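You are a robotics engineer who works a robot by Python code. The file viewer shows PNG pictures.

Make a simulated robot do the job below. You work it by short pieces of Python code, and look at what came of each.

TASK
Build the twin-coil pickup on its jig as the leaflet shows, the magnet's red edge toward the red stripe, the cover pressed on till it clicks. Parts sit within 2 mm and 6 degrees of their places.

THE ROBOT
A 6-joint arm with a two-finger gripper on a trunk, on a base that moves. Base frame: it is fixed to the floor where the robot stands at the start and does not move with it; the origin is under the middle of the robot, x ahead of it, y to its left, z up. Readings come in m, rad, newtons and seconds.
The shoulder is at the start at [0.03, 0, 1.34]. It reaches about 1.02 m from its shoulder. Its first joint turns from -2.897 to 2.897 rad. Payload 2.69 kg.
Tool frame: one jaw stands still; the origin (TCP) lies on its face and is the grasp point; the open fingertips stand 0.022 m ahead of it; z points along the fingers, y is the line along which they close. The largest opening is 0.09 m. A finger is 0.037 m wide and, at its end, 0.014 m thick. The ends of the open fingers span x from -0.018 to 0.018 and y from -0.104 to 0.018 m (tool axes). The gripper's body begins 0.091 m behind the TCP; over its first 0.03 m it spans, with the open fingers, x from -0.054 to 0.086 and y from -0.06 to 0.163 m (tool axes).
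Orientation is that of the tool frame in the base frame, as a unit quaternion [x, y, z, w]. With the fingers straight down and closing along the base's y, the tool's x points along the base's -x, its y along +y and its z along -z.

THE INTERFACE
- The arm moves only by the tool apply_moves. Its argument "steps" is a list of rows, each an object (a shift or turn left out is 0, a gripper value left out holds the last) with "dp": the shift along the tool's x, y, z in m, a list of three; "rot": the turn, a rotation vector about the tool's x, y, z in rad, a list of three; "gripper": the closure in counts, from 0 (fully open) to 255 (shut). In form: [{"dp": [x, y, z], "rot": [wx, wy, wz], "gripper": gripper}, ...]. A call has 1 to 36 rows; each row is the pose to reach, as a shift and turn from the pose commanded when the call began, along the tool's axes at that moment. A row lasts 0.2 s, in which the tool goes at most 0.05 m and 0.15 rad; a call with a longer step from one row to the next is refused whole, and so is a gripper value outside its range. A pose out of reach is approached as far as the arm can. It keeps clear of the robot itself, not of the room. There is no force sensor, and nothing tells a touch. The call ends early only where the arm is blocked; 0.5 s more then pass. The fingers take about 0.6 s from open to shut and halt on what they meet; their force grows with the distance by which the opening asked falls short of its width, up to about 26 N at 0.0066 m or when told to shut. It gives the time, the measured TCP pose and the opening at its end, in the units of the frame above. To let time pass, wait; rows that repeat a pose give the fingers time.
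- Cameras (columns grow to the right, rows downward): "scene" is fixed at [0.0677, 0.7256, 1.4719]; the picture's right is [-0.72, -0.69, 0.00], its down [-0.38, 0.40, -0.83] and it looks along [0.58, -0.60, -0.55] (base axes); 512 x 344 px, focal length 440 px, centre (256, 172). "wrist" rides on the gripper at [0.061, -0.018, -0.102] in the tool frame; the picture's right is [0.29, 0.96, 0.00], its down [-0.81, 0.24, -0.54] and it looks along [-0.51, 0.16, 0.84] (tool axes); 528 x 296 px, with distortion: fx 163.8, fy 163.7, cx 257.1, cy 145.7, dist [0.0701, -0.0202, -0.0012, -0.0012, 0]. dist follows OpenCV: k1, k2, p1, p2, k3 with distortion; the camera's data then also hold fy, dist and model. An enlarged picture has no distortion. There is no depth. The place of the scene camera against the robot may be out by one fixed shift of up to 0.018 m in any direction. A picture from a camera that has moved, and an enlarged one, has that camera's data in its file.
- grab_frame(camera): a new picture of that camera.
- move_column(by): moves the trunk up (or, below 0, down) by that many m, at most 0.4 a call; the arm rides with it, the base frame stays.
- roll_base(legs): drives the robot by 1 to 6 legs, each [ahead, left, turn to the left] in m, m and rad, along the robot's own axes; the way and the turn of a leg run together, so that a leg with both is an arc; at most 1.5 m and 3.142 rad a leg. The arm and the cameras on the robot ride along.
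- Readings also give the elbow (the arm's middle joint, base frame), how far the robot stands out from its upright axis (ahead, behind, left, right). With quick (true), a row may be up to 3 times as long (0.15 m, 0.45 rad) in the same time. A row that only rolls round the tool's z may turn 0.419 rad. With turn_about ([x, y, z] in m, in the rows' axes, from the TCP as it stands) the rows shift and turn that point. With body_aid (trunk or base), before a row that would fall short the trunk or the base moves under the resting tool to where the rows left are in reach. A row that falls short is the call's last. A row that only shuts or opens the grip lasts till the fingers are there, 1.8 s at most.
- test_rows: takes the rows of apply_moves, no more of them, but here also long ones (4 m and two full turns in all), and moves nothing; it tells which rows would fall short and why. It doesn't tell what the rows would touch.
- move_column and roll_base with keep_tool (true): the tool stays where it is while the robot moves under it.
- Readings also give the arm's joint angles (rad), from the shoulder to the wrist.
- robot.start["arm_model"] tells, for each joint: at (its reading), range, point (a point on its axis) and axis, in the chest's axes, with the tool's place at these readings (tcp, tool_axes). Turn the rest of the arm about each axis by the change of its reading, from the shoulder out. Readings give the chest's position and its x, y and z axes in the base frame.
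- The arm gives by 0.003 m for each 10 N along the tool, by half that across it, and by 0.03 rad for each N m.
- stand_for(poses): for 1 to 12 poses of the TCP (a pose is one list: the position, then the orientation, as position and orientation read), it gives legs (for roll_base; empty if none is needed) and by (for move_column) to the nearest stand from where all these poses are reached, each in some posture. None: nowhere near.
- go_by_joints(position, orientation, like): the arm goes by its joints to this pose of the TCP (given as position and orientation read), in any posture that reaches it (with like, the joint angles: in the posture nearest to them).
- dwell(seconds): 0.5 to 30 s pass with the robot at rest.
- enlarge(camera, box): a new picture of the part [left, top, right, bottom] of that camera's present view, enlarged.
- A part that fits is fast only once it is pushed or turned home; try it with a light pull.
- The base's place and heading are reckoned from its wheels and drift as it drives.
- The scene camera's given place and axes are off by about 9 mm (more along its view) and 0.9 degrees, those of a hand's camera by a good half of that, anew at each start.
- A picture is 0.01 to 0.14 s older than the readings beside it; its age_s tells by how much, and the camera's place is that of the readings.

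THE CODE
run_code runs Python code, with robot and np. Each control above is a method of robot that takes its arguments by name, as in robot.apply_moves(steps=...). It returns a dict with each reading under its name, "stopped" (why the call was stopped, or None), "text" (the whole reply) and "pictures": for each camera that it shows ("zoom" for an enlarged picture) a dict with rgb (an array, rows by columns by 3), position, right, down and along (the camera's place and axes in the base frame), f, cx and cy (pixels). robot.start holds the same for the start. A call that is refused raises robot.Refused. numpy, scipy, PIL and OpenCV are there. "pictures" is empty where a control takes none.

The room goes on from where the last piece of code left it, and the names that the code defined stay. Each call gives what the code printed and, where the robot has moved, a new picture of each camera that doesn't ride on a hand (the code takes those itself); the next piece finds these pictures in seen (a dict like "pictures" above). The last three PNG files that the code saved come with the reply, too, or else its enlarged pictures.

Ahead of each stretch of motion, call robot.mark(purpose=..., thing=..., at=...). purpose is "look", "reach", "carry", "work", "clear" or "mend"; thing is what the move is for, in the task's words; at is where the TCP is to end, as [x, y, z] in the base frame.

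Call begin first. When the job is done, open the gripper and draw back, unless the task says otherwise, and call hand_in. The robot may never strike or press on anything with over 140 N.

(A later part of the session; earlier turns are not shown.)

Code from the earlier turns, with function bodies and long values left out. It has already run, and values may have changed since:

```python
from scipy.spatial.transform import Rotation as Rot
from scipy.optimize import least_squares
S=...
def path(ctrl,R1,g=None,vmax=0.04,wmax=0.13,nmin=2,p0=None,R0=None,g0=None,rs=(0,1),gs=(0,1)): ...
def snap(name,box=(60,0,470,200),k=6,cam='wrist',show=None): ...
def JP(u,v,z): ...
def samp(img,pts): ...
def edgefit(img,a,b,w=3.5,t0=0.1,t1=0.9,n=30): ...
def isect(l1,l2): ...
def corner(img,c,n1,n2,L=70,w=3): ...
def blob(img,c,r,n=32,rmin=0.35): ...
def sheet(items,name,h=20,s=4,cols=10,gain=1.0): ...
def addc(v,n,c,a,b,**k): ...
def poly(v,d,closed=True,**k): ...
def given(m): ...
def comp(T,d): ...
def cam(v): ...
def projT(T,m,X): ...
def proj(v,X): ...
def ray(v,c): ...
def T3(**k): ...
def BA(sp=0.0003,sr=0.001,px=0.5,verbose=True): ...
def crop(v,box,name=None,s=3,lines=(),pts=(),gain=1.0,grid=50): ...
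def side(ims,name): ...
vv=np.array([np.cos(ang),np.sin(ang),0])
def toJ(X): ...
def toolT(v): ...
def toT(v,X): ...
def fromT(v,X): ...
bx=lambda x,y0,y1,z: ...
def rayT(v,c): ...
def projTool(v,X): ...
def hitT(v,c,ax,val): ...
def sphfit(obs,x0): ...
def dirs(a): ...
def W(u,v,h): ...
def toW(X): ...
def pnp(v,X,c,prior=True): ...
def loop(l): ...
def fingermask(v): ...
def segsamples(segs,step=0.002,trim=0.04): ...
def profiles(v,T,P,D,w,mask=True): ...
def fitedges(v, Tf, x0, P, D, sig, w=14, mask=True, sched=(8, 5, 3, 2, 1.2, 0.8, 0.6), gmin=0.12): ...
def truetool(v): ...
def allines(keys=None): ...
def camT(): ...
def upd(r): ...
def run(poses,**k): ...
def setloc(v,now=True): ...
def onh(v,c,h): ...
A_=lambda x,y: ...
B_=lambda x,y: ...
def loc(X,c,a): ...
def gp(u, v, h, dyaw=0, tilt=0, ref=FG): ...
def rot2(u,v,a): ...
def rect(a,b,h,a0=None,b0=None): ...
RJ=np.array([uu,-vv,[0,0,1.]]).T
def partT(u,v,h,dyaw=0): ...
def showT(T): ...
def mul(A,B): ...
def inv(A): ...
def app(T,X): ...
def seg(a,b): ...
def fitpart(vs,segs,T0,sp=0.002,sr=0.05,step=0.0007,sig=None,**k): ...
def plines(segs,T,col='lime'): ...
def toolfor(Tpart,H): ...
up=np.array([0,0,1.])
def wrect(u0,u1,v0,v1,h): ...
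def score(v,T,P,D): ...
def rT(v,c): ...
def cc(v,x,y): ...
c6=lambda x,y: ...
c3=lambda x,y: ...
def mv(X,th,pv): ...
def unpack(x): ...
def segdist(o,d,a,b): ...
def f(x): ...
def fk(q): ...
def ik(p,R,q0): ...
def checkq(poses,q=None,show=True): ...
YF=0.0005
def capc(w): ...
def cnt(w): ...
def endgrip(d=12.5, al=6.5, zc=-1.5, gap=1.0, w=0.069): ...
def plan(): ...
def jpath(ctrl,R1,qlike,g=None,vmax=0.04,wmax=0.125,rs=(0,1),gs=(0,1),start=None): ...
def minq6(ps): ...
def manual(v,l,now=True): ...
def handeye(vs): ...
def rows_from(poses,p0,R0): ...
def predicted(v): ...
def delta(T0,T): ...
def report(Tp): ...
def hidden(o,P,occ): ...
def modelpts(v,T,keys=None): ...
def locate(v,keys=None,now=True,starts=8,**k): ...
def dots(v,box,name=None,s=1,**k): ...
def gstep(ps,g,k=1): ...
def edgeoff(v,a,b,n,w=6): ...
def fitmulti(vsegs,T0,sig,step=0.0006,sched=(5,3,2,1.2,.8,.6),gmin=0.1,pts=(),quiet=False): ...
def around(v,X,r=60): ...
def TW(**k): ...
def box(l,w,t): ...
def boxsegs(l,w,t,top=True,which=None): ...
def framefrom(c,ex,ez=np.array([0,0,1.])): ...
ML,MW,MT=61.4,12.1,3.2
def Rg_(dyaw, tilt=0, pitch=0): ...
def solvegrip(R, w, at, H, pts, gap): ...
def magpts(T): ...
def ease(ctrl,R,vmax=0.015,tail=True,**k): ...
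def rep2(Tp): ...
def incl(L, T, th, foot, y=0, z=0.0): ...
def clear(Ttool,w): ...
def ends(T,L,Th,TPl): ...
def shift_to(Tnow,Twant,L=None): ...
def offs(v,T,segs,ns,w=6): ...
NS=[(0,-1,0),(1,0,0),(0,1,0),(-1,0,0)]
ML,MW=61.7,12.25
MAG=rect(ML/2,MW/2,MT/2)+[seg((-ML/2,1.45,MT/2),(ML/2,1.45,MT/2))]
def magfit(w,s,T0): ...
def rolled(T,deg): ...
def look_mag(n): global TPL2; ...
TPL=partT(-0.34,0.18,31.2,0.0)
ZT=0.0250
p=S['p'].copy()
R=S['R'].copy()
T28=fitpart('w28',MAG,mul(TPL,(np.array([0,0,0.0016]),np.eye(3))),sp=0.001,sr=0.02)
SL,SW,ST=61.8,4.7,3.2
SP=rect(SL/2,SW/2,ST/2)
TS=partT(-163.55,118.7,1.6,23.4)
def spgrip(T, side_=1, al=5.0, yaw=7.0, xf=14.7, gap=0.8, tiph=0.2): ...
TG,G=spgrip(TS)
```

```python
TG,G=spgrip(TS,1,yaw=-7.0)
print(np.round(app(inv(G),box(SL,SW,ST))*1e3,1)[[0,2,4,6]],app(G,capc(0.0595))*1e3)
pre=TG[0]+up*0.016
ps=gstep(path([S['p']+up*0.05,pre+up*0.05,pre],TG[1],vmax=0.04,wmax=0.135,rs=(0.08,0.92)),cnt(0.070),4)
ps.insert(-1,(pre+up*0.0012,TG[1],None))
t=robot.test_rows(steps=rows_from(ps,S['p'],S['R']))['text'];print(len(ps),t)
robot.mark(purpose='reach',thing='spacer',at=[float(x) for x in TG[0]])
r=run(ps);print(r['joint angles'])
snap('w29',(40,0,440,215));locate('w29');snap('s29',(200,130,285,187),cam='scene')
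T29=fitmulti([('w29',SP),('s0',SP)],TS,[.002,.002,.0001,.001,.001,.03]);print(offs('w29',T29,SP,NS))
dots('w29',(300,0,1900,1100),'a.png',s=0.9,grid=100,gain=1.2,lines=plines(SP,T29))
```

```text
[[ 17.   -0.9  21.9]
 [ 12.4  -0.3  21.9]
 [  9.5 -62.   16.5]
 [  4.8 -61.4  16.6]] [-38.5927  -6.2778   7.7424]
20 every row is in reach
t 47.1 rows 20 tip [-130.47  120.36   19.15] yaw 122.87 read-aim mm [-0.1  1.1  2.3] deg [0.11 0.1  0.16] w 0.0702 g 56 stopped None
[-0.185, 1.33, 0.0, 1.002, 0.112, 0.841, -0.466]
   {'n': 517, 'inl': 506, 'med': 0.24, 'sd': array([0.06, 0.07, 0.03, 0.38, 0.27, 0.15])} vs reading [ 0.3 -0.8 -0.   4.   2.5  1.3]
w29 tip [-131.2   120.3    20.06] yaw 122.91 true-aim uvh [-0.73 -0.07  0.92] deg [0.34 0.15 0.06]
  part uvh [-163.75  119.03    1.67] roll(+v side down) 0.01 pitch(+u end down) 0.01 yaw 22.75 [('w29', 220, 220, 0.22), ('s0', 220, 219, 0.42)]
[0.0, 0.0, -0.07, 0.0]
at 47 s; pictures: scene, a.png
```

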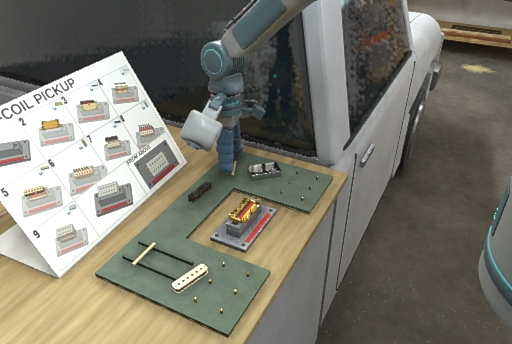

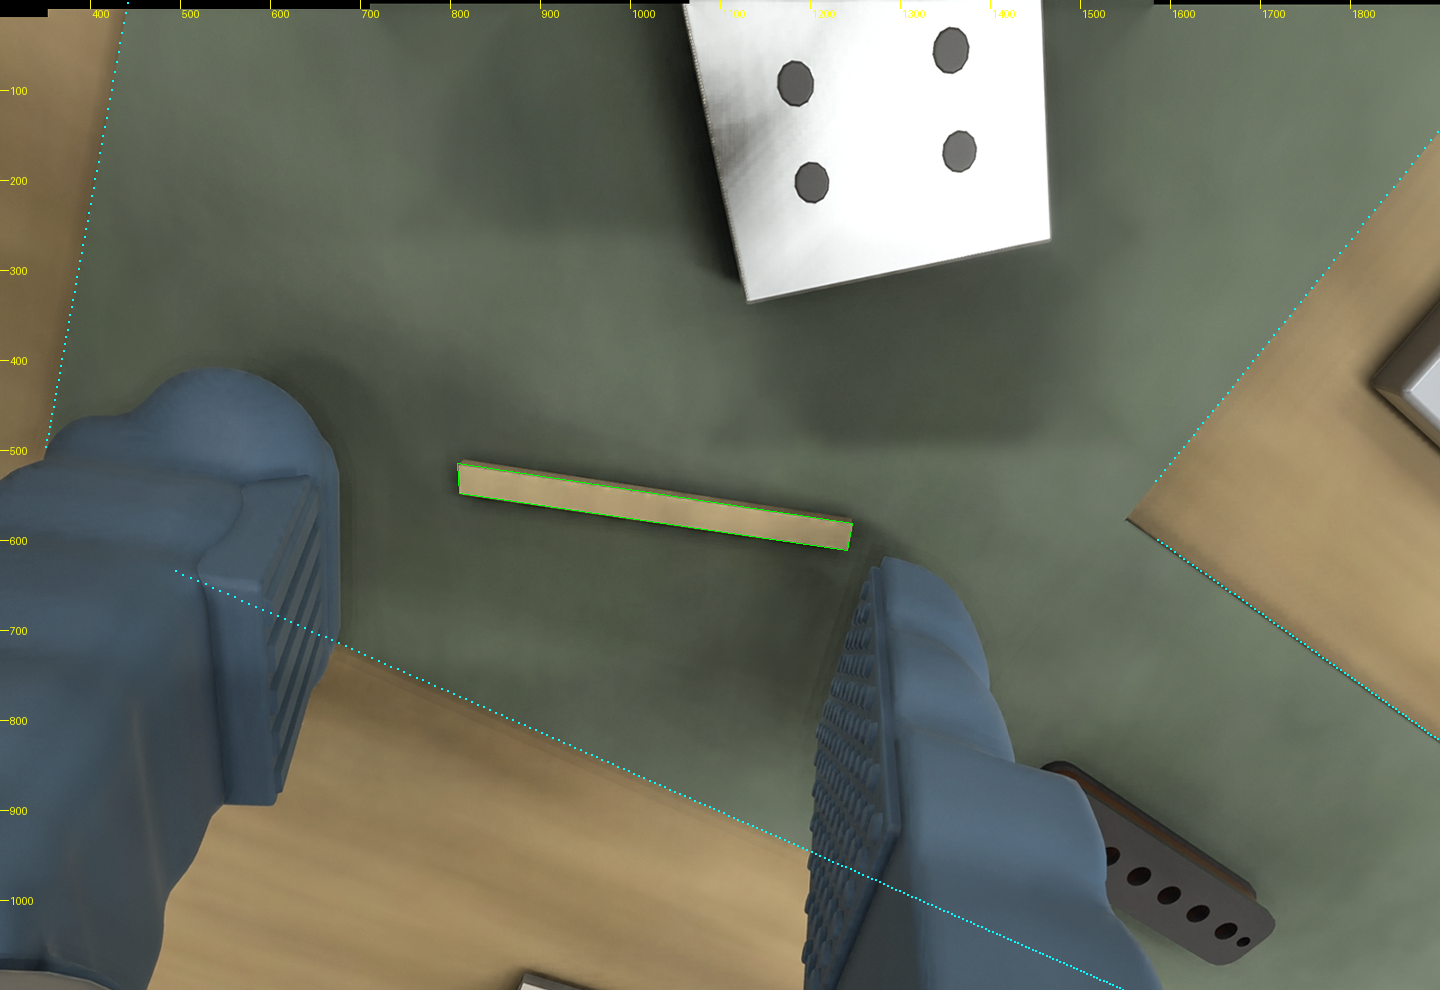

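```python
TS=T29;TG,G=spgrip(TS,1,yaw=-7.0,tiph=-0.2,gap=1.0,al=5.2)
r=run(ease([TG[0]],TG[1]))
snap('w30',(40,0,440,200));locate('w30')
T30=fitpart('w30',SP,TS,sig=[.002,.002,.0001,.001,.001,.03])
def rep3(Tp,L=SL,Wd=SW,Th=ST):
    H=mul(inv((S['p'],S['R'])),Tp);print('corners in tool',np.round(app(H,box(L,Wd,Th))*1e3,1)[[0,2,4,6]].tolist(),'tip h %.2f'%toW(app((S['p'],S['R']),[0.013,YF,ZT]))[2],'roll centre h %.2f'%toW(app((S['p'],S['R']),capc(S['w'])))[2],'roll in tool',np.round(capc(S['w'])*1e3,1))
rep3(T30)
dots('w30',(500,300,1500,900),'a.png',s=1.4,grid=100,gain=1.3,lines=plines(SP,T30))
```

```text
t 48.4 rows 3 tip [-130.47  121.01    2.81] yaw 122.22 read-aim mm [-0.1 -0.3  2.3] deg [ 0.28 -0.36  0.06] w 0.0702 g 56 stopped None
   {'n': 376, 'inl': 363, 'med': 0.25, 'sd': array([0.07, 0.08, 0.03, 0.52, 0.33, 0.16])} vs reading [ 1.1 -0.5  0.6  1.1  0.9  2.8]
w30 tip [-131.3   121.03    2.76] yaw 122.17 true-aim uvh [-0.83  0.02 -0.05] deg [-0.23  0.14 -0.07]
  part uvh [-163.78  118.98    1.63] roll(+v side down) 0.03 pitch(+u end down) 0.01 yaw 22.69 {'n': 186, 'inl': 186, 'med': 0.31, 'sd': array([0.04, 0.04, 0.09, 1.  , 1.  , 0.84])}
corners in tool [[16.9, -0.3, 21.4], [12.2, 0.3, 21.5], [9.3, -61.4, 15.8], [4.6, -60.8, 15.9]] tip h -0.24 roll centre h 11.03 roll in tool [  0.  -78.7   6.4]
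at 48 s; pictures: scene, a.png
```

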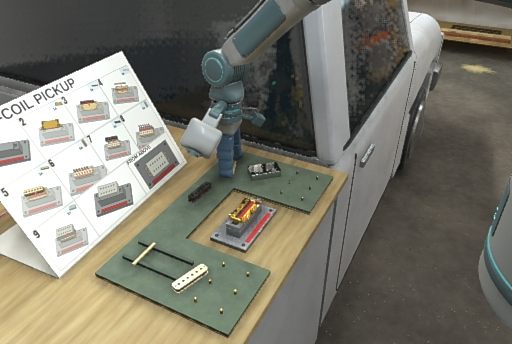

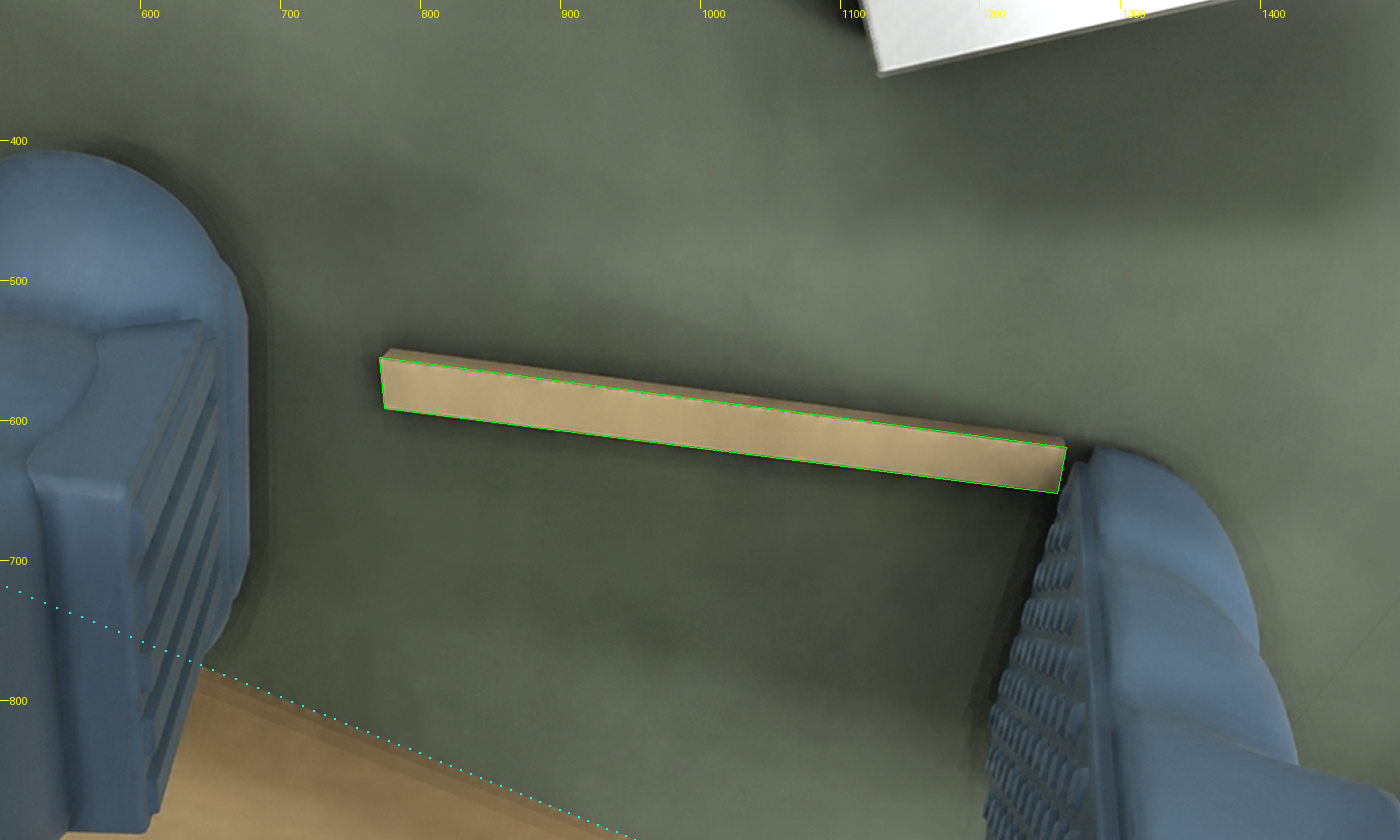

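```python
p=S['p'].copy();R=S['R'].copy()
r=run([(p,R,cnt(0.063)),(p,R,cnt(0.0575))])
snap('w31',(40,0,440,200));locate('w31')
T31=fitpart('w31',SP,TS,sig=[.003,.002,.0005,.01,.01,.03]);rep3(T31)
dots('w31',(500,300,1500,900),'a.png',s=1.4,grid=100,gain=1.3,lines=plines(SP,T31))
```

```text
t 49.4 rows 2 tip [-131.3   121.03    2.76] yaw 122.17 read-aim mm [0.9 2.2 2.3] deg [-0.67 -0.5  -0.22] w 0.0586 g 91 stopped None
   {'n': 359, 'inl': 346, 'med': 0.25, 'sd': array([0.08, 0.08, 0.03, 0.53, 0.36, 0.19])} vs reading [1.4 0.7 0.1 0.8 0.6 1.3]
w31 tip [-130.93  121.12    3.5 ] yaw 121.84 true-aim uvh [0.37 0.08 0.74] deg [-0.08 -0.57 -0.32]
  part uvh [-162.82  119.14    1.02] roll(+v side down) 0.78 pitch(+u end down) 0.07 yaw 22.56 {'n': 180, 'inl': 180, 'med': 0.14, 'sd': array([0.1 , 0.17, 0.42, 8.38, 9.54, 3.79])}
corners in tool [[16.5, 0.1, 22.8], [11.9, 0.6, 22.9], [8.8, -61.1, 17.9], [4.1, -60.5, 18.0]] tip h 0.52 roll centre h 9.92 roll in tool [  0.  -67.1  10.1]
at 49 s; pictures: scene, a.png
```

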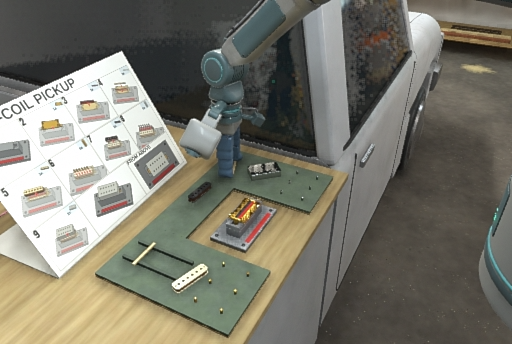

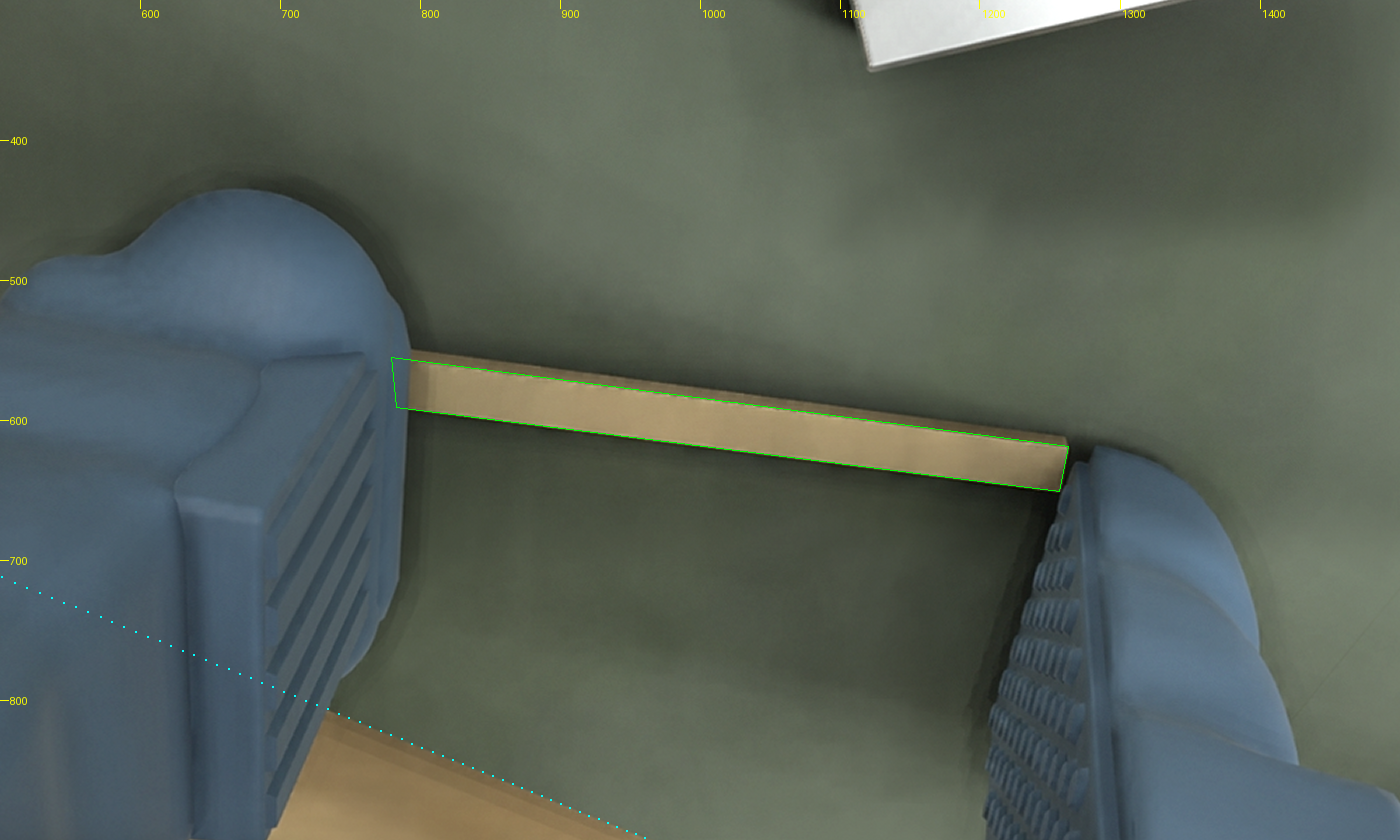

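```python
robot.mark(purpose='carry',thing='spacer',at=[float(x) for x in W(31,30,36)])
H31=mul(inv((S['p'],S['R'])),T31)
r=run([(S['p']+up*0.003,S['R'],None),(S['p']+up*0.006,S['R'],None)])
snap('w32',(40,0,440,200));locate('w32');snap('s32',(200,145,285,202),cam='scene')
side([dots('w32',(600,300,1400,900),s=1.2,grid=100,gain=1.3,lines=plines(SP,mul((S['p'],S['R']),H31))),crop('s32',(100,30,330,270),s=3,gain=1.2)],'a.png')
```

```text
t 51.0 rows 2 tip [-130.93  121.12    9.5 ] yaw 121.84 read-aim mm [-0.3  0.8  0.4] deg [ 0.46  0.15 -0.01] w 0.0571 g 91 stopped None
   {'n': 381, 'inl': 371, 'med': 0.1, 'sd': array([0.06, 0.08, 0.03, 0.47, 0.3 , 0.16])} vs reading [ 0.9 -0.3  0.6  0.3 -1.3  0.2]
w32 tip [-131.07  121.19    7.75] yaw 121.93 true-aim uvh [-0.15  0.08 -1.76] deg [-0.    0.41  0.09]
at 51 s; pictures: scene, a.png
```

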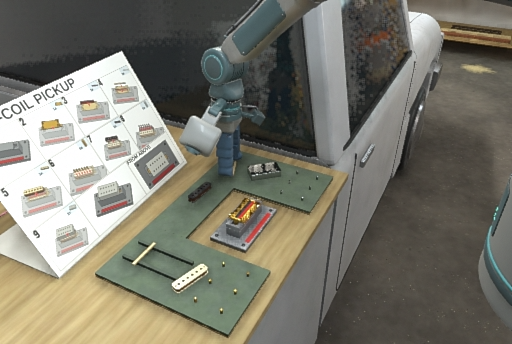

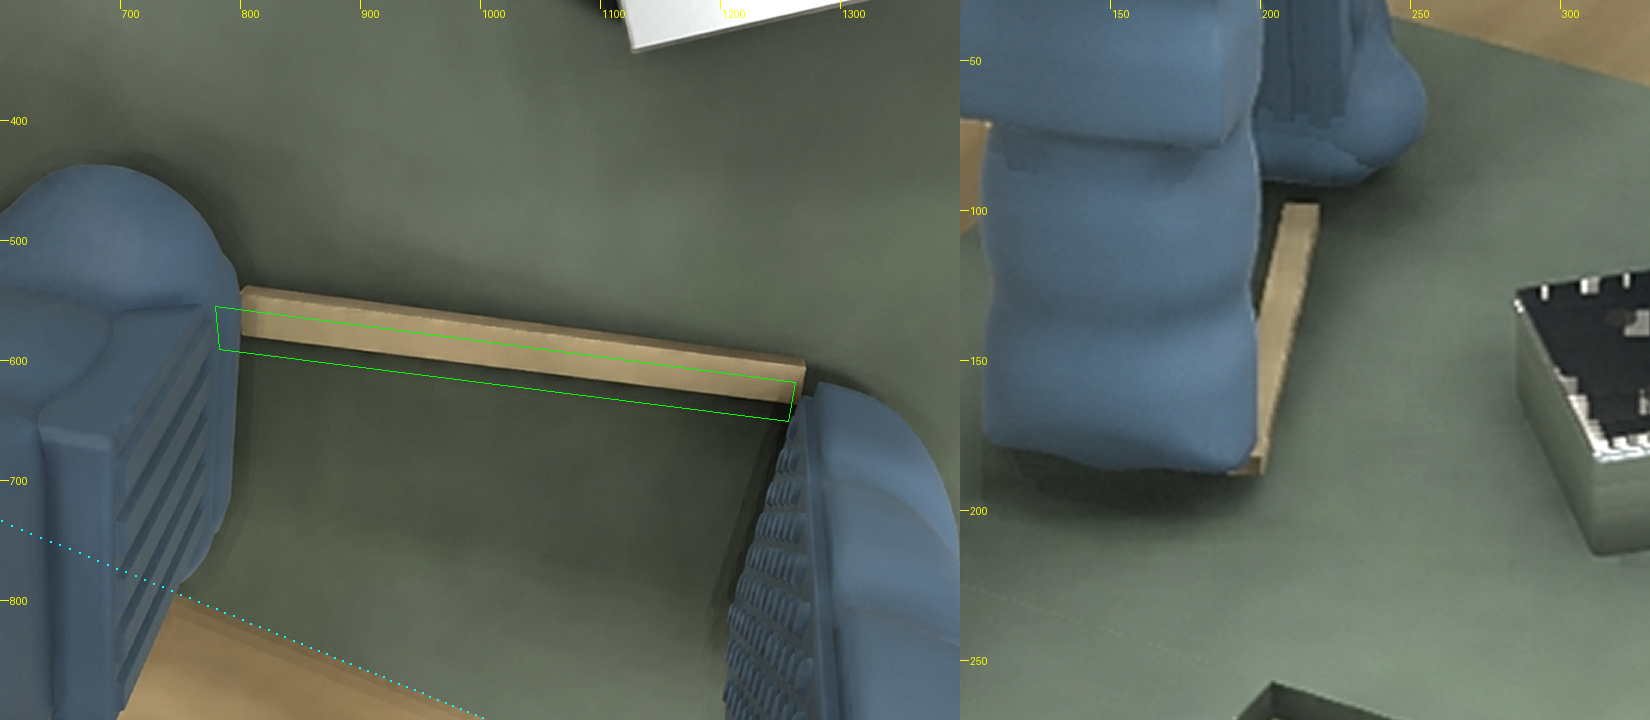

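```python
T32=fitpart('w32',SP,T31,sig=[.003,.002,.0005,.002,.002,.03]);T32=partT(*toW(T32[0])[:2],1.6,np.degrees(Rot.from_matrix(RJ.T@T32[1]).as_rotvec())[2]);print(showT(T32))
TG,G=spgrip(T32,1,yaw=-7.0,tiph=-0.4,gap=0.4,al=4.9)
robot.mark(purpose='mend',thing='spacer',at=[float(x) for x in TG[0]-T32[1][:,0]*0.064])
R=TG[1];p=TG[0];ax=-T32[1][:,0]
ps=[(S['p'],S['R'],cnt(0.066)),(p+up*0.004-ax*0.001,R,None),(p+up*0.001-ax*0.0005,R,None),(p,R,None),(p,R,cnt(0.0585))]
ps+=[(p+ax*d,R,None) for d in(0.002,0.007,0.015,0.025,0.035,0.045,0.054,0.060,0.063,0.064)]
r=run(ps)
snap('w33',(20,0,440,200));locate('w33');snap('s33',(200,125,285,182),cam='scene')
T33=fitpart('w33',SP,(T32[0]+ax*0.064,T32[1]),sig=[.003,.003,.0001,.002,.002,.05]);rep3(T33)
side([dots('w33',(500,100,1600,900),s=0.9,grid=100,gain=1.3,lines=plines(SP,T33)),crop('s33',(150,50,400,290),s=2.5,gain=1.2)],'a.png')
```

```text
part uvh [-161.58  118.33    0.59] roll(+v side down) 0.80 pitch(+u end down) 0.07 yaw 22.80 {'n': 182, 'inl': 181, 'med': 0.1, 'sd': array([0.07, 0.09, 0.24, 1.98, 1.99, 1.02])}
uvh [-161.58  118.33    1.6 ] roll(+v side down) 0.00 pitch(+u end down) 0.00 yaw 22.80
t 54.9 rows 15 tip [-187.86  145.24    2.55] yaw 122.27 read-aim mm [0.7 1.  3. ] deg [0.11 0.03 0.28] w 0.0583 g 88 stopped None
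   {'n': 321, 'inl': 317, 'med': 0.1, 'sd': array([0.13, 0.07, 0.07, 0.45, 0.65, 0.24])} vs reading [ 0.6 -0.2  0.1 -1.4 -0.6  0.1]
w33 tip [-187.37  145.13    3.41] yaw 122.44 true-aim uvh [ 0.49 -0.11  0.86] deg [0.03 0.23 0.16]
  part uvh [-219.39  142.92    1.6 ] roll(+v side down) 0.00 pitch(+u end down) 0.00 yaw 23.98 {'n': 179, 'inl': 30, 'med': 0.81, 'sd': array([0.15, 0.06, 0.1 , 2.  , 2.  , 2.39])}
corners in tool [[17.6, 0.1, 22.2], [12.9, 0.7, 22.3], [8.9, -60.9, 16.7], [4.3, -60.2, 16.8]] tip h 0.46 roll centre h 9.27 roll in tool [  0.  -66.8  10.1]
at 55 s; pictures: scene, a.png
```

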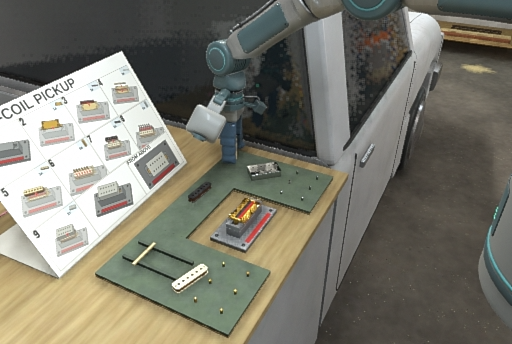

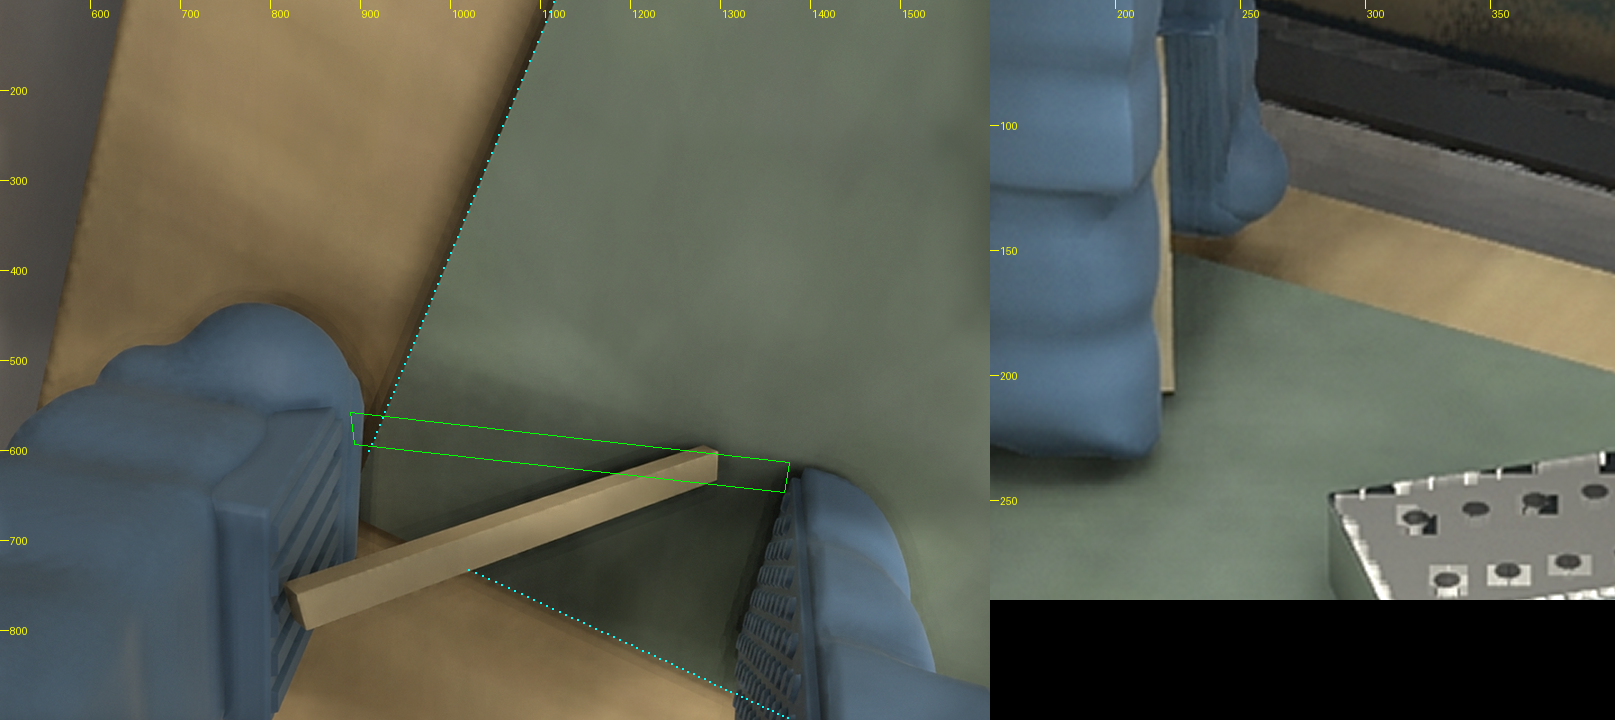

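```python
side([crop('w33',(790,570,1400,830),s=2,grid=50,gain=1.5),crop('s33',(195,50,275,230),s=4,gain=1.3,grid=20)],'a.png')
```

```text
at 55 s; pictures: a.png
```

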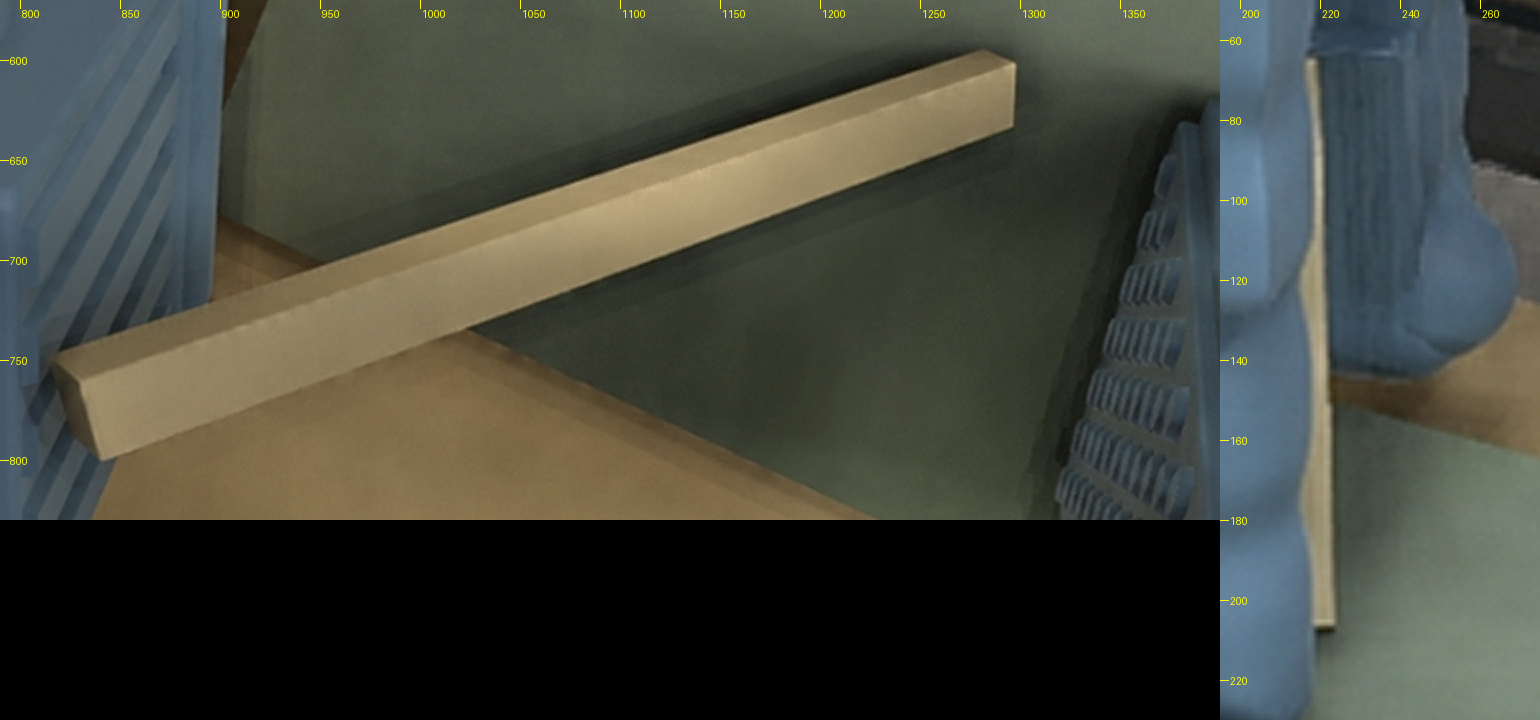

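```python
cw_=lambda x,y:(790+x/2,570+y/2)
l,w_,t_=SL/2,SW/2,ST/2
P_=[((l,w_,t_),cw_(1016,64)),((l,-w_,t_),cw_(1014,127)),((l,w_,-t_),cw_(984,49)),((-l,w_,t_),cw_(81,381)),((-l,-w_,t_),cw_(102,461)),((-l,w_,-t_),cw_(50,357))]
T0=partT(-218,138,20,15);T0=comp(T0,np.r_[0,0,0,0,0.65,0])
s=least_squares(lambda d:np.r_[(proj('w33',app(comp(T0,d),np.array([a for a,b in P_])*1e-3))-[b for a,b in P_]).ravel(),proj('s33',app(comp(T0,d),np.array([l,w_,t_])*1e-3))-[223.7,206],proj('s33',app(comp(T0,d),np.array([-l,w_,t_])*1e-3))-[219,64.5]],np.zeros(6),x_scale=1e-3)
T33=comp(T0,s.x);print(showT(T33),np.round(s.fun,1));print(np.round(toW(app(T33,box(SL,SW,ST))),1));print(np.round(app(mul(inv((S['p'],S['R'])),T33),box(SL,SW,ST))*1e3,1))
```

```text
uvh [-221.31  146.51   22.16] roll(+v side down) -8.20 pitch(+u end down) 42.63 yaw 28.16 [ 0.4 -0.5  0.   0.9 -0.4 -0.6 -0.4 -0.1  0.8  1.6 -0.4 -1.6 -0.7  0.1 -0.8 -0. ]
[[-202.   132.3    2.4]
 [-204.   133.2    0.1]
 [-199.8  136.4    2.2]
 [-201.7  137.4   -0.1]
 [-240.9  155.6   44.4]
 [-242.8  156.6   42.1]
 [-238.6  159.8   44.2]
 [-240.6  160.7   41.9]]
[[ 16.4 -10.6  22. ]
 [ 16.  -13.   24.2]
 [ 11.8  -9.6  22.3]
 [ 11.4 -12.   24.5]
 [  4.6 -50.4 -23.7]
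 [  4.2 -52.8 -21.6]
 [  0.  -49.5 -23.4]
 [ -0.4 -51.8 -21.3]]
at 55 s; pictures: none, as the robot has not moved
```

```python
p=S['p'].copy();R=S['R'].copy()
r=run([(p,R,cnt(w)) for w in(0.062,0.0655,0.069,0.0725,0.077)])
snap('w34',(20,0,440,200));locate('w34');snap('s34',(200,125,285,182),cam='scene')
side([dots('w34',(500,100,1600,900),s=0.9,grid=100,gain=1.3),crop('s34',(150,50,400,290),s=2.5,gain=1.2)],'a.png')
```

```text
t 56.4 rows 5 tip [-187.37  145.13    3.41] yaw 122.44 read-aim mm [1.3 0.8 2.2] deg [-0.39  0.1   0.02] w 0.0772 g 36 stopped None
   {'n': 313, 'inl': 311, 'med': 0.08, 'sd': array([0.13, 0.07, 0.07, 0.46, 0.66, 0.24])} vs reading [ 1.1 -0.8 -0.1  0.5 -0.4  0.6]
w34 tip [-187.73  145.31    3.28] yaw 122.37 true-aim uvh [-0.36  0.18 -0.13] deg [ 0.18 -0.32 -0.05]
at 56 s; pictures: scene, a.png
```

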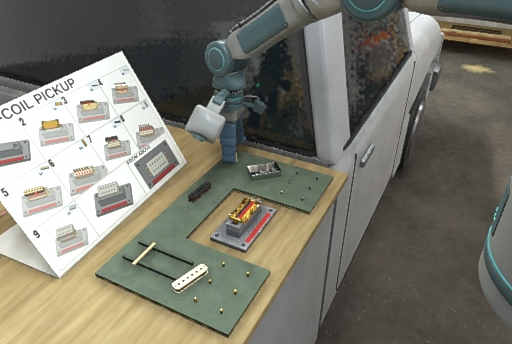

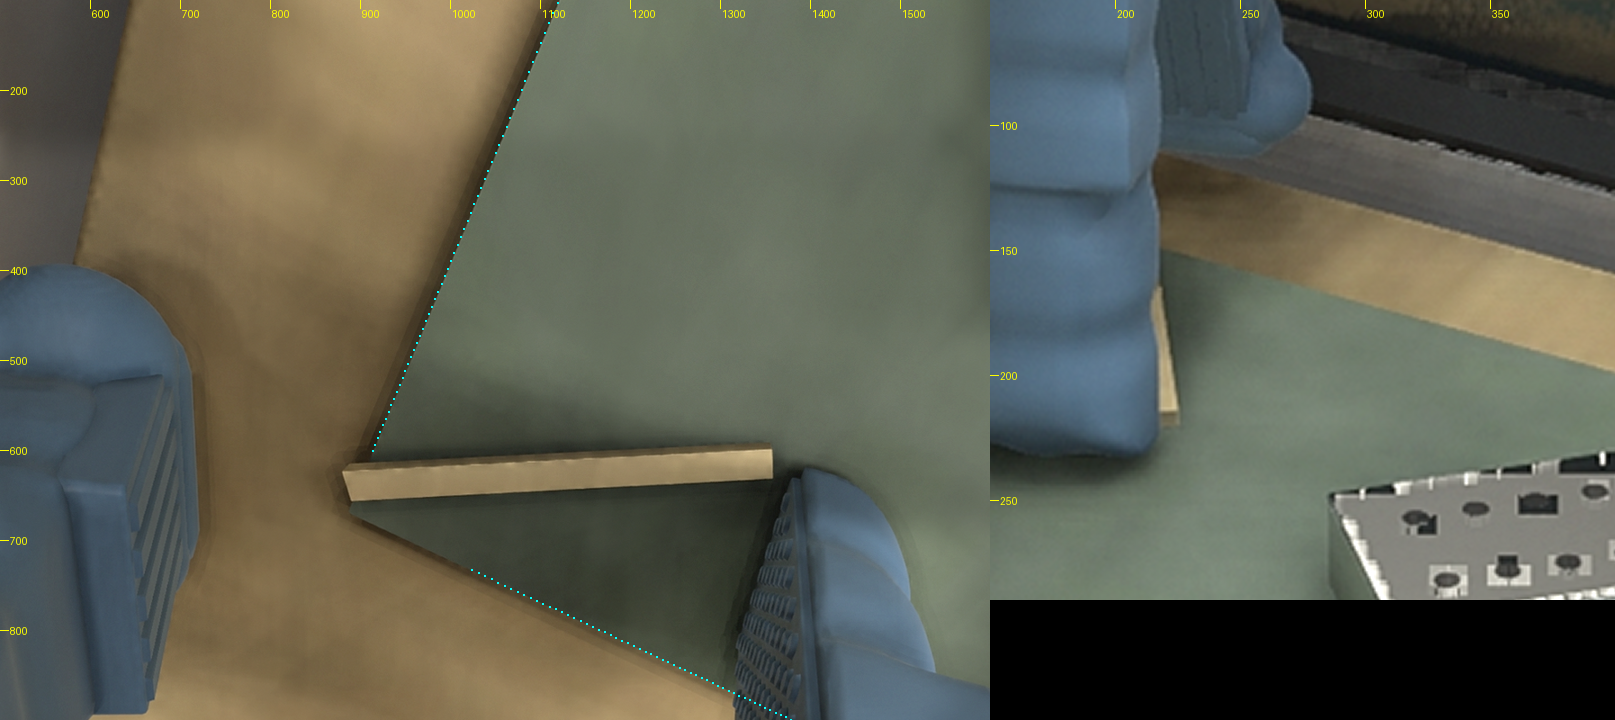

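```python
a_,b_=onh('w34',(500+773/0.9,100+464/0.9),3.2),onh('w34',(500+347/0.9,100+486/0.9),3.2);print(a_,b_)
T34=fitpart('w34',SP,partT(*(a_+b_)[:2]/2,1.6,np.degrees(np.arctan2(b_[1]-a_[1],a_[0]-b_[0]))),sig=[.002,.002,.00005,.002,.002,.05]);print(offs('w34',T34,SP,NS))
TG,G=spgrip(T34,1,yaw=-7.0,tiph=0.6,gap=0.3,al=10.8)
def matclear(T,w):
    c=toW(app(T,capc(w)+np.c_[np.linspace(-0.0105,0.0105,22),np.zeros(22),np.zeros(22)]))
    d=np.sqrt(np.maximum(-245-c[:,0],0)**2+np.maximum(c[:,1]-170,0)**2+c[:,2]**2)-9;return np.round(d.min(),2),np.round(c[11],1)
print(matclear(TG,0.0615),matclear(TG,0.070),np.round(app(inv(G),box(SL,SW,ST))*1e3,1)[[0,2,4,6]].tolist())
```

```text
[-194.6095  129.7665    3.2   ] [-246.0252  164.2718    3.2   ]
  part uvh [-220.37  147.06    1.6 ] roll(+v side down) 0.05 pitch(+u end down) 0.05 yaw 33.88 {'n': 188, 'inl': 187, 'med': 0.36, 'sd': array([0.06, 0.02, 0.05, 1.98, 1.97, 1.08])}
[-0.04, 0.1, -0.07, 0.07]
(np.float64(-0.42), array([-251.7,  174.7,    2.8])) (np.float64(8.43), array([-259.6,  178.7,    4. ])) [[17.0, -0.4, 22.2], [12.4, 0.2, 22.3], [9.5, -60.6, 10.7], [4.8, -60.1, 10.8]]
at 56 s; pictures: none, as the robot has not moved
```

```python
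w1_=spgrip(T34,1,yaw=-7.0,tiph=1.5,gap=2.2,al=11.0)[0];w2_=spgrip(T34,1,yaw=-7.0,tiph=0.5,gap=0.3,al=11.0)[0];TG=spgrip(T34,1,yaw=-7.0,tiph=0.5,gap=-2.0,al=11.0)[0]
print(matclear(TG,0.0615))
robot.mark(purpose='reach',thing='spacer',at=[float(x) for x in TG[0]])
ps=path([w1_[0]],w1_[1],nmin=2)+[(w2_[0],w2_[1],cnt(0.069)),(TG[0],TG[1],None)]
r=run(ps)
snap('w35',(20,0,440,200));locate('w35')
T35=fitpart('w35',SP,(T34[0]-T34[1][:,0]*0.002,T34[1]),sig=[.003,.002,.00005,.002,.002,.05]);rep3(T35);print(matclear((S['p'],S['R']),0.0615))
dots('w35',(600,300,1600,900),'a.png',s=1.3,grid=100,gain=1.3,lines=plines(SP,T35))
```

```text
(np.float64(1.71), array([-253.8,  175.7,    2.5]))
t 58.1 rows 4 tip [-190.12  143.99    3.32] yaw 133.34 read-aim mm [-1.1  1.   2.4] deg [-0.06 -0.36 -0.13] w 0.0694 g 58 stopped None
   {'n': 421, 'inl': 412, 'med': 0.09, 'sd': array([0.09, 0.07, 0.07, 0.5 , 0.41, 0.21])} vs reading [-0.2 -0.7  0.5  1.  -1.2  0. ]
w35 tip [-189.37  143.62    2.81] yaw 133.26 true-aim uvh [ 0.75 -0.37 -0.51] deg [-0.27 -0.08 -0.12]
  part uvh [-221.84  146.99    1.59] roll(+v side down) 0.12 pitch(+u end down) 0.06 yaw 34.54 {'n': 187, 'inl': 171, 'med': 0.38, 'sd': array([0.08, 0.02, 0.05, 1.98, 2.  , 1.16])}
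corners in tool [[18.1, -0.1, 21.6], [13.5, 0.5, 21.7], [9.8, -60.3, 10.1], [5.1, -59.7, 10.3]] tip h -0.07 roll centre h 3.26 roll in tool [  0.  -77.9   6.7]
(np.float64(0.84), array([-253.1,  175.2,    2.2]))
at 58 s; pictures: scene, a.png
```

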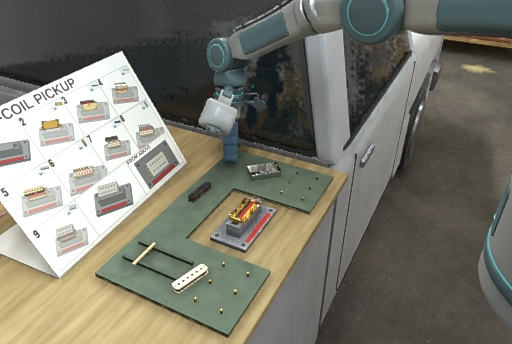

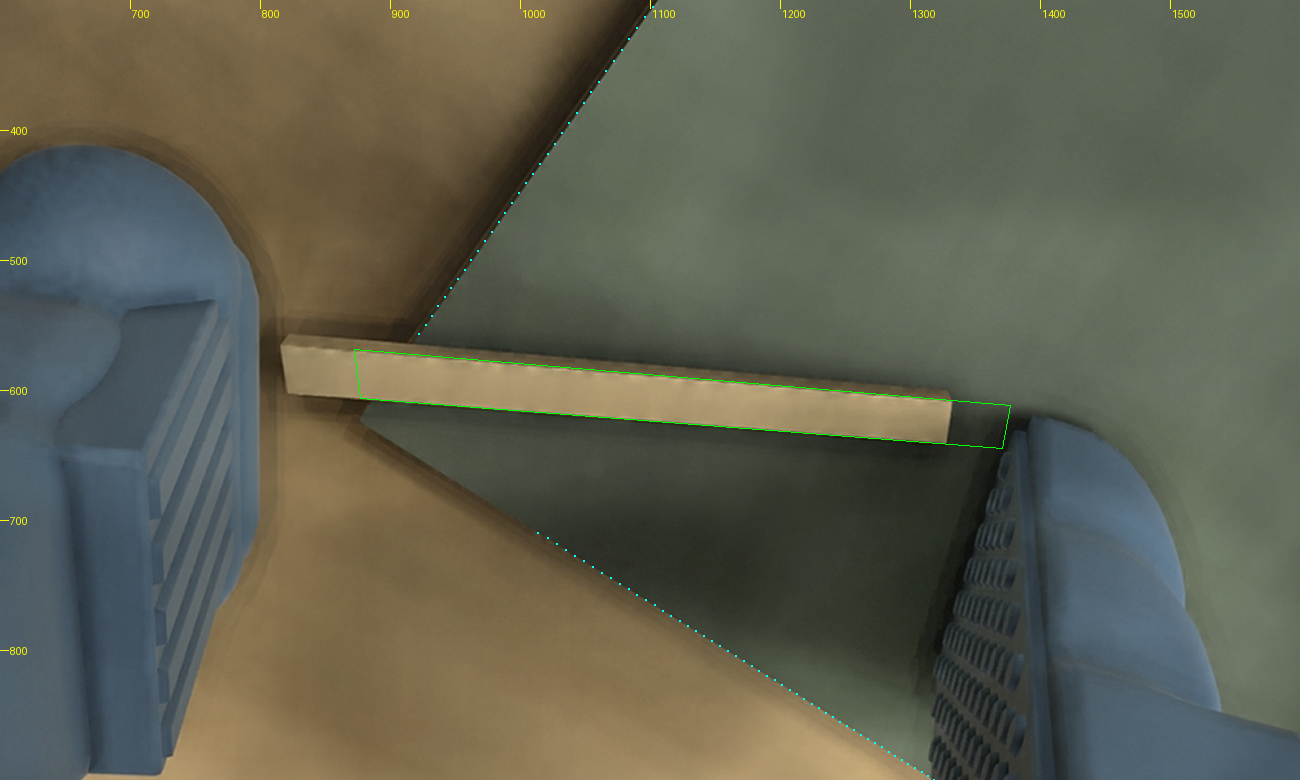

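```python
T35=fitpart('w35',SP,(T35[0]-T35[1][:,0]*0.0065,T35[1]),sig=[.003,.002,.00005,.002,.002,.05]);rep3(T35);print(offs('w35',T35,SP,NS))
TG=spgrip(T35,1,yaw=-6.8,xf=14.6,tiph=0.6,gap=0.7,al=11.0)[0]
r=run([((S['p']+TG[0])/2+up*0.0008,TG[1],None),(TG[0],TG[1],None)])
snap('w36',(20,0,440,200));locate('w36')
T36=fitpart('w36',SP,T35,sig=[.003,.002,.00005,.002,.002,.05]);rep3(T36);print(offs('w36',T36,SP,NS),matclear((S['p'],S['R']),0.0615))
```

```text
part uvh [-226.94  150.5     1.59] roll(+v side down) 0.18 pitch(+u end down) 0.09 yaw 34.54 {'n': 188, 'inl': 187, 'med': 0.39, 'sd': array([0.05, 0.02, 0.05, 1.98, 1.99, 1.11])}
corners in tool [[17.3, -6.2, 20.4], [12.6, -5.5, 20.6], [8.9, -66.3, 9.0], [4.3, -65.7, 9.1]] tip h -0.07 roll centre h 3.26 roll in tool [  0.  -77.9   6.7]
[-0.07, 0.1, -0.06, 0.05]
t 59.0 rows 2 tip [-194.3   145.7     3.38] yaw 134.17 read-aim mm [ 1.5 -0.1  2.8] deg [0.47 0.13 0.05] w 0.0694 g 58 stopped None
   {'n': 431, 'inl': 421, 'med': 0.08, 'sd': array([0.09, 0.07, 0.07, 0.49, 0.41, 0.22])} vs reading [ 1.1  0.6  0.5  0.5 -1.1 -0.4]
w36 tip [-195.56  146.15    3.71] yaw 134.29 true-aim uvh [-1.26  0.45  0.33] deg [-0.04  0.46  0.07]
  part uvh [-227.82  150.95    1.59] roll(+v side down) 0.25 pitch(+u end down) 0.10 yaw 34.61 {'n': 188, 'inl': 185, 'med': 0.35, 'sd': array([0.05, 0.02, 0.05, 1.98, 2.  , 1.12])}
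corners in tool [[16.8, -0.5, 22.4], [12.1, 0.1, 22.5], [9.5, -60.6, 10.3], [4.8, -60.1, 10.5]] tip h 0.85 roll centre h 3.35 roll in tool [  0.  -77.9   6.7]
[-0.04, 0.07, -0.03, 0.03] (np.float64(7.45), array([-258.7,  178.9,    2.4]))
at 59 s; pictures: scene, 1091_zoom.png, 1092_zoom.png, 1093_zoom.png
```

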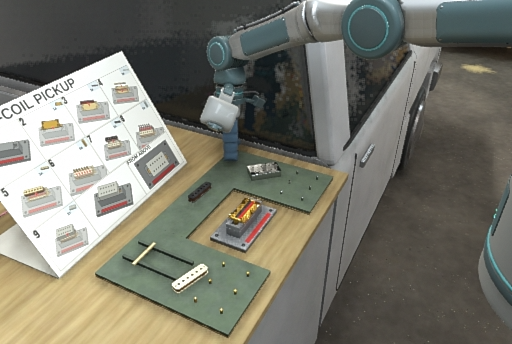

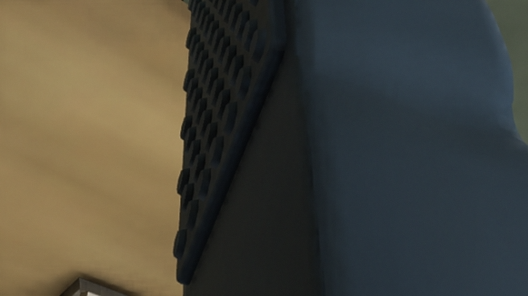

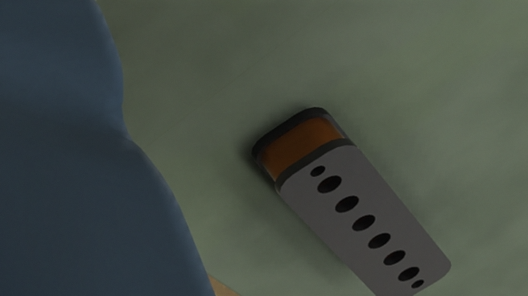

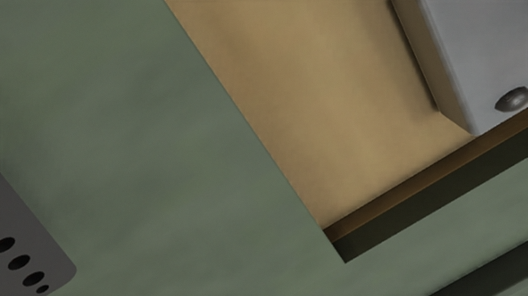

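```python
p=S['p'].copy();R=S['R'].copy()
r=run([(p,R,cnt(0.064)),(p,R,cnt(0.060)),(p,R,None)])
H36=mul(inv((p,R)),T36)
if r['gripper_width']>0.0606:
    robot.mark(purpose='carry',thing='spacer',at=[float(x) for x in W(31,30,36)])
    r=run([(p+up*0.003,R,None),(p+up*0.009,R,None),(p+up*0.010,R,None)])
snap('w37',(20,0,440,200));locate('w37')
T37=fitpart('w37',SP,mul((S['p'],S['R']),H36),sig=[.002,.002,.002,.02,.02,.03]);rep3(T37)
dots('w37',(700,450,1500,750),'a.png',s=1.3,grid=100,gain=1.3,lines=plines(SP,T37))
```

```text
t 60.5 rows 3 tip [-195.56  146.15    3.71] yaw 134.29 read-aim mm [1.3 1.6 2.8] deg [-0.19 -0.05 -0.  ] w 0.0611 g 84 stopped None
t 61.4 rows 3 tip [-195.56  146.15   13.71] yaw 134.29 read-aim mm [-0.8  1.7  2.9] deg [-0.25 -0.2  -0.01] w 0.0611 g 84 stopped None
   {'n': 473, 'inl': 465, 'med': 0.07, 'sd': array([0.09, 0.07, 0.07, 0.45, 0.38, 0.2 ])} vs reading [ 2.1 -1.3 -0.3 -0.   0.3  0.7]
w37 tip [-193.86  144.17   13.45] yaw 134.24 true-aim uvh [ 1.7  -1.98 -0.26] deg [ 0.11 -0.24 -0.  ]
  part uvh [-225.69  148.64   11.85] roll(+v side down) 1.37 pitch(+u end down) 0.05 yaw 34.48 {'n': 186, 'inl': 185, 'med': 0.13, 'sd': array([ 0.11,  0.08,  0.19,  9.95, 16.46,  6.94])}
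corners in tool [[16.8, 0.2, 21.8], [12.1, 0.7, 22.0], [9.6, -60.1, 10.3], [4.9, -59.6, 10.5]] tip h 10.64 roll centre h 12.31 roll in tool [  0.  -69.6   9.4]
at 61 s; pictures: scene, a.png
```

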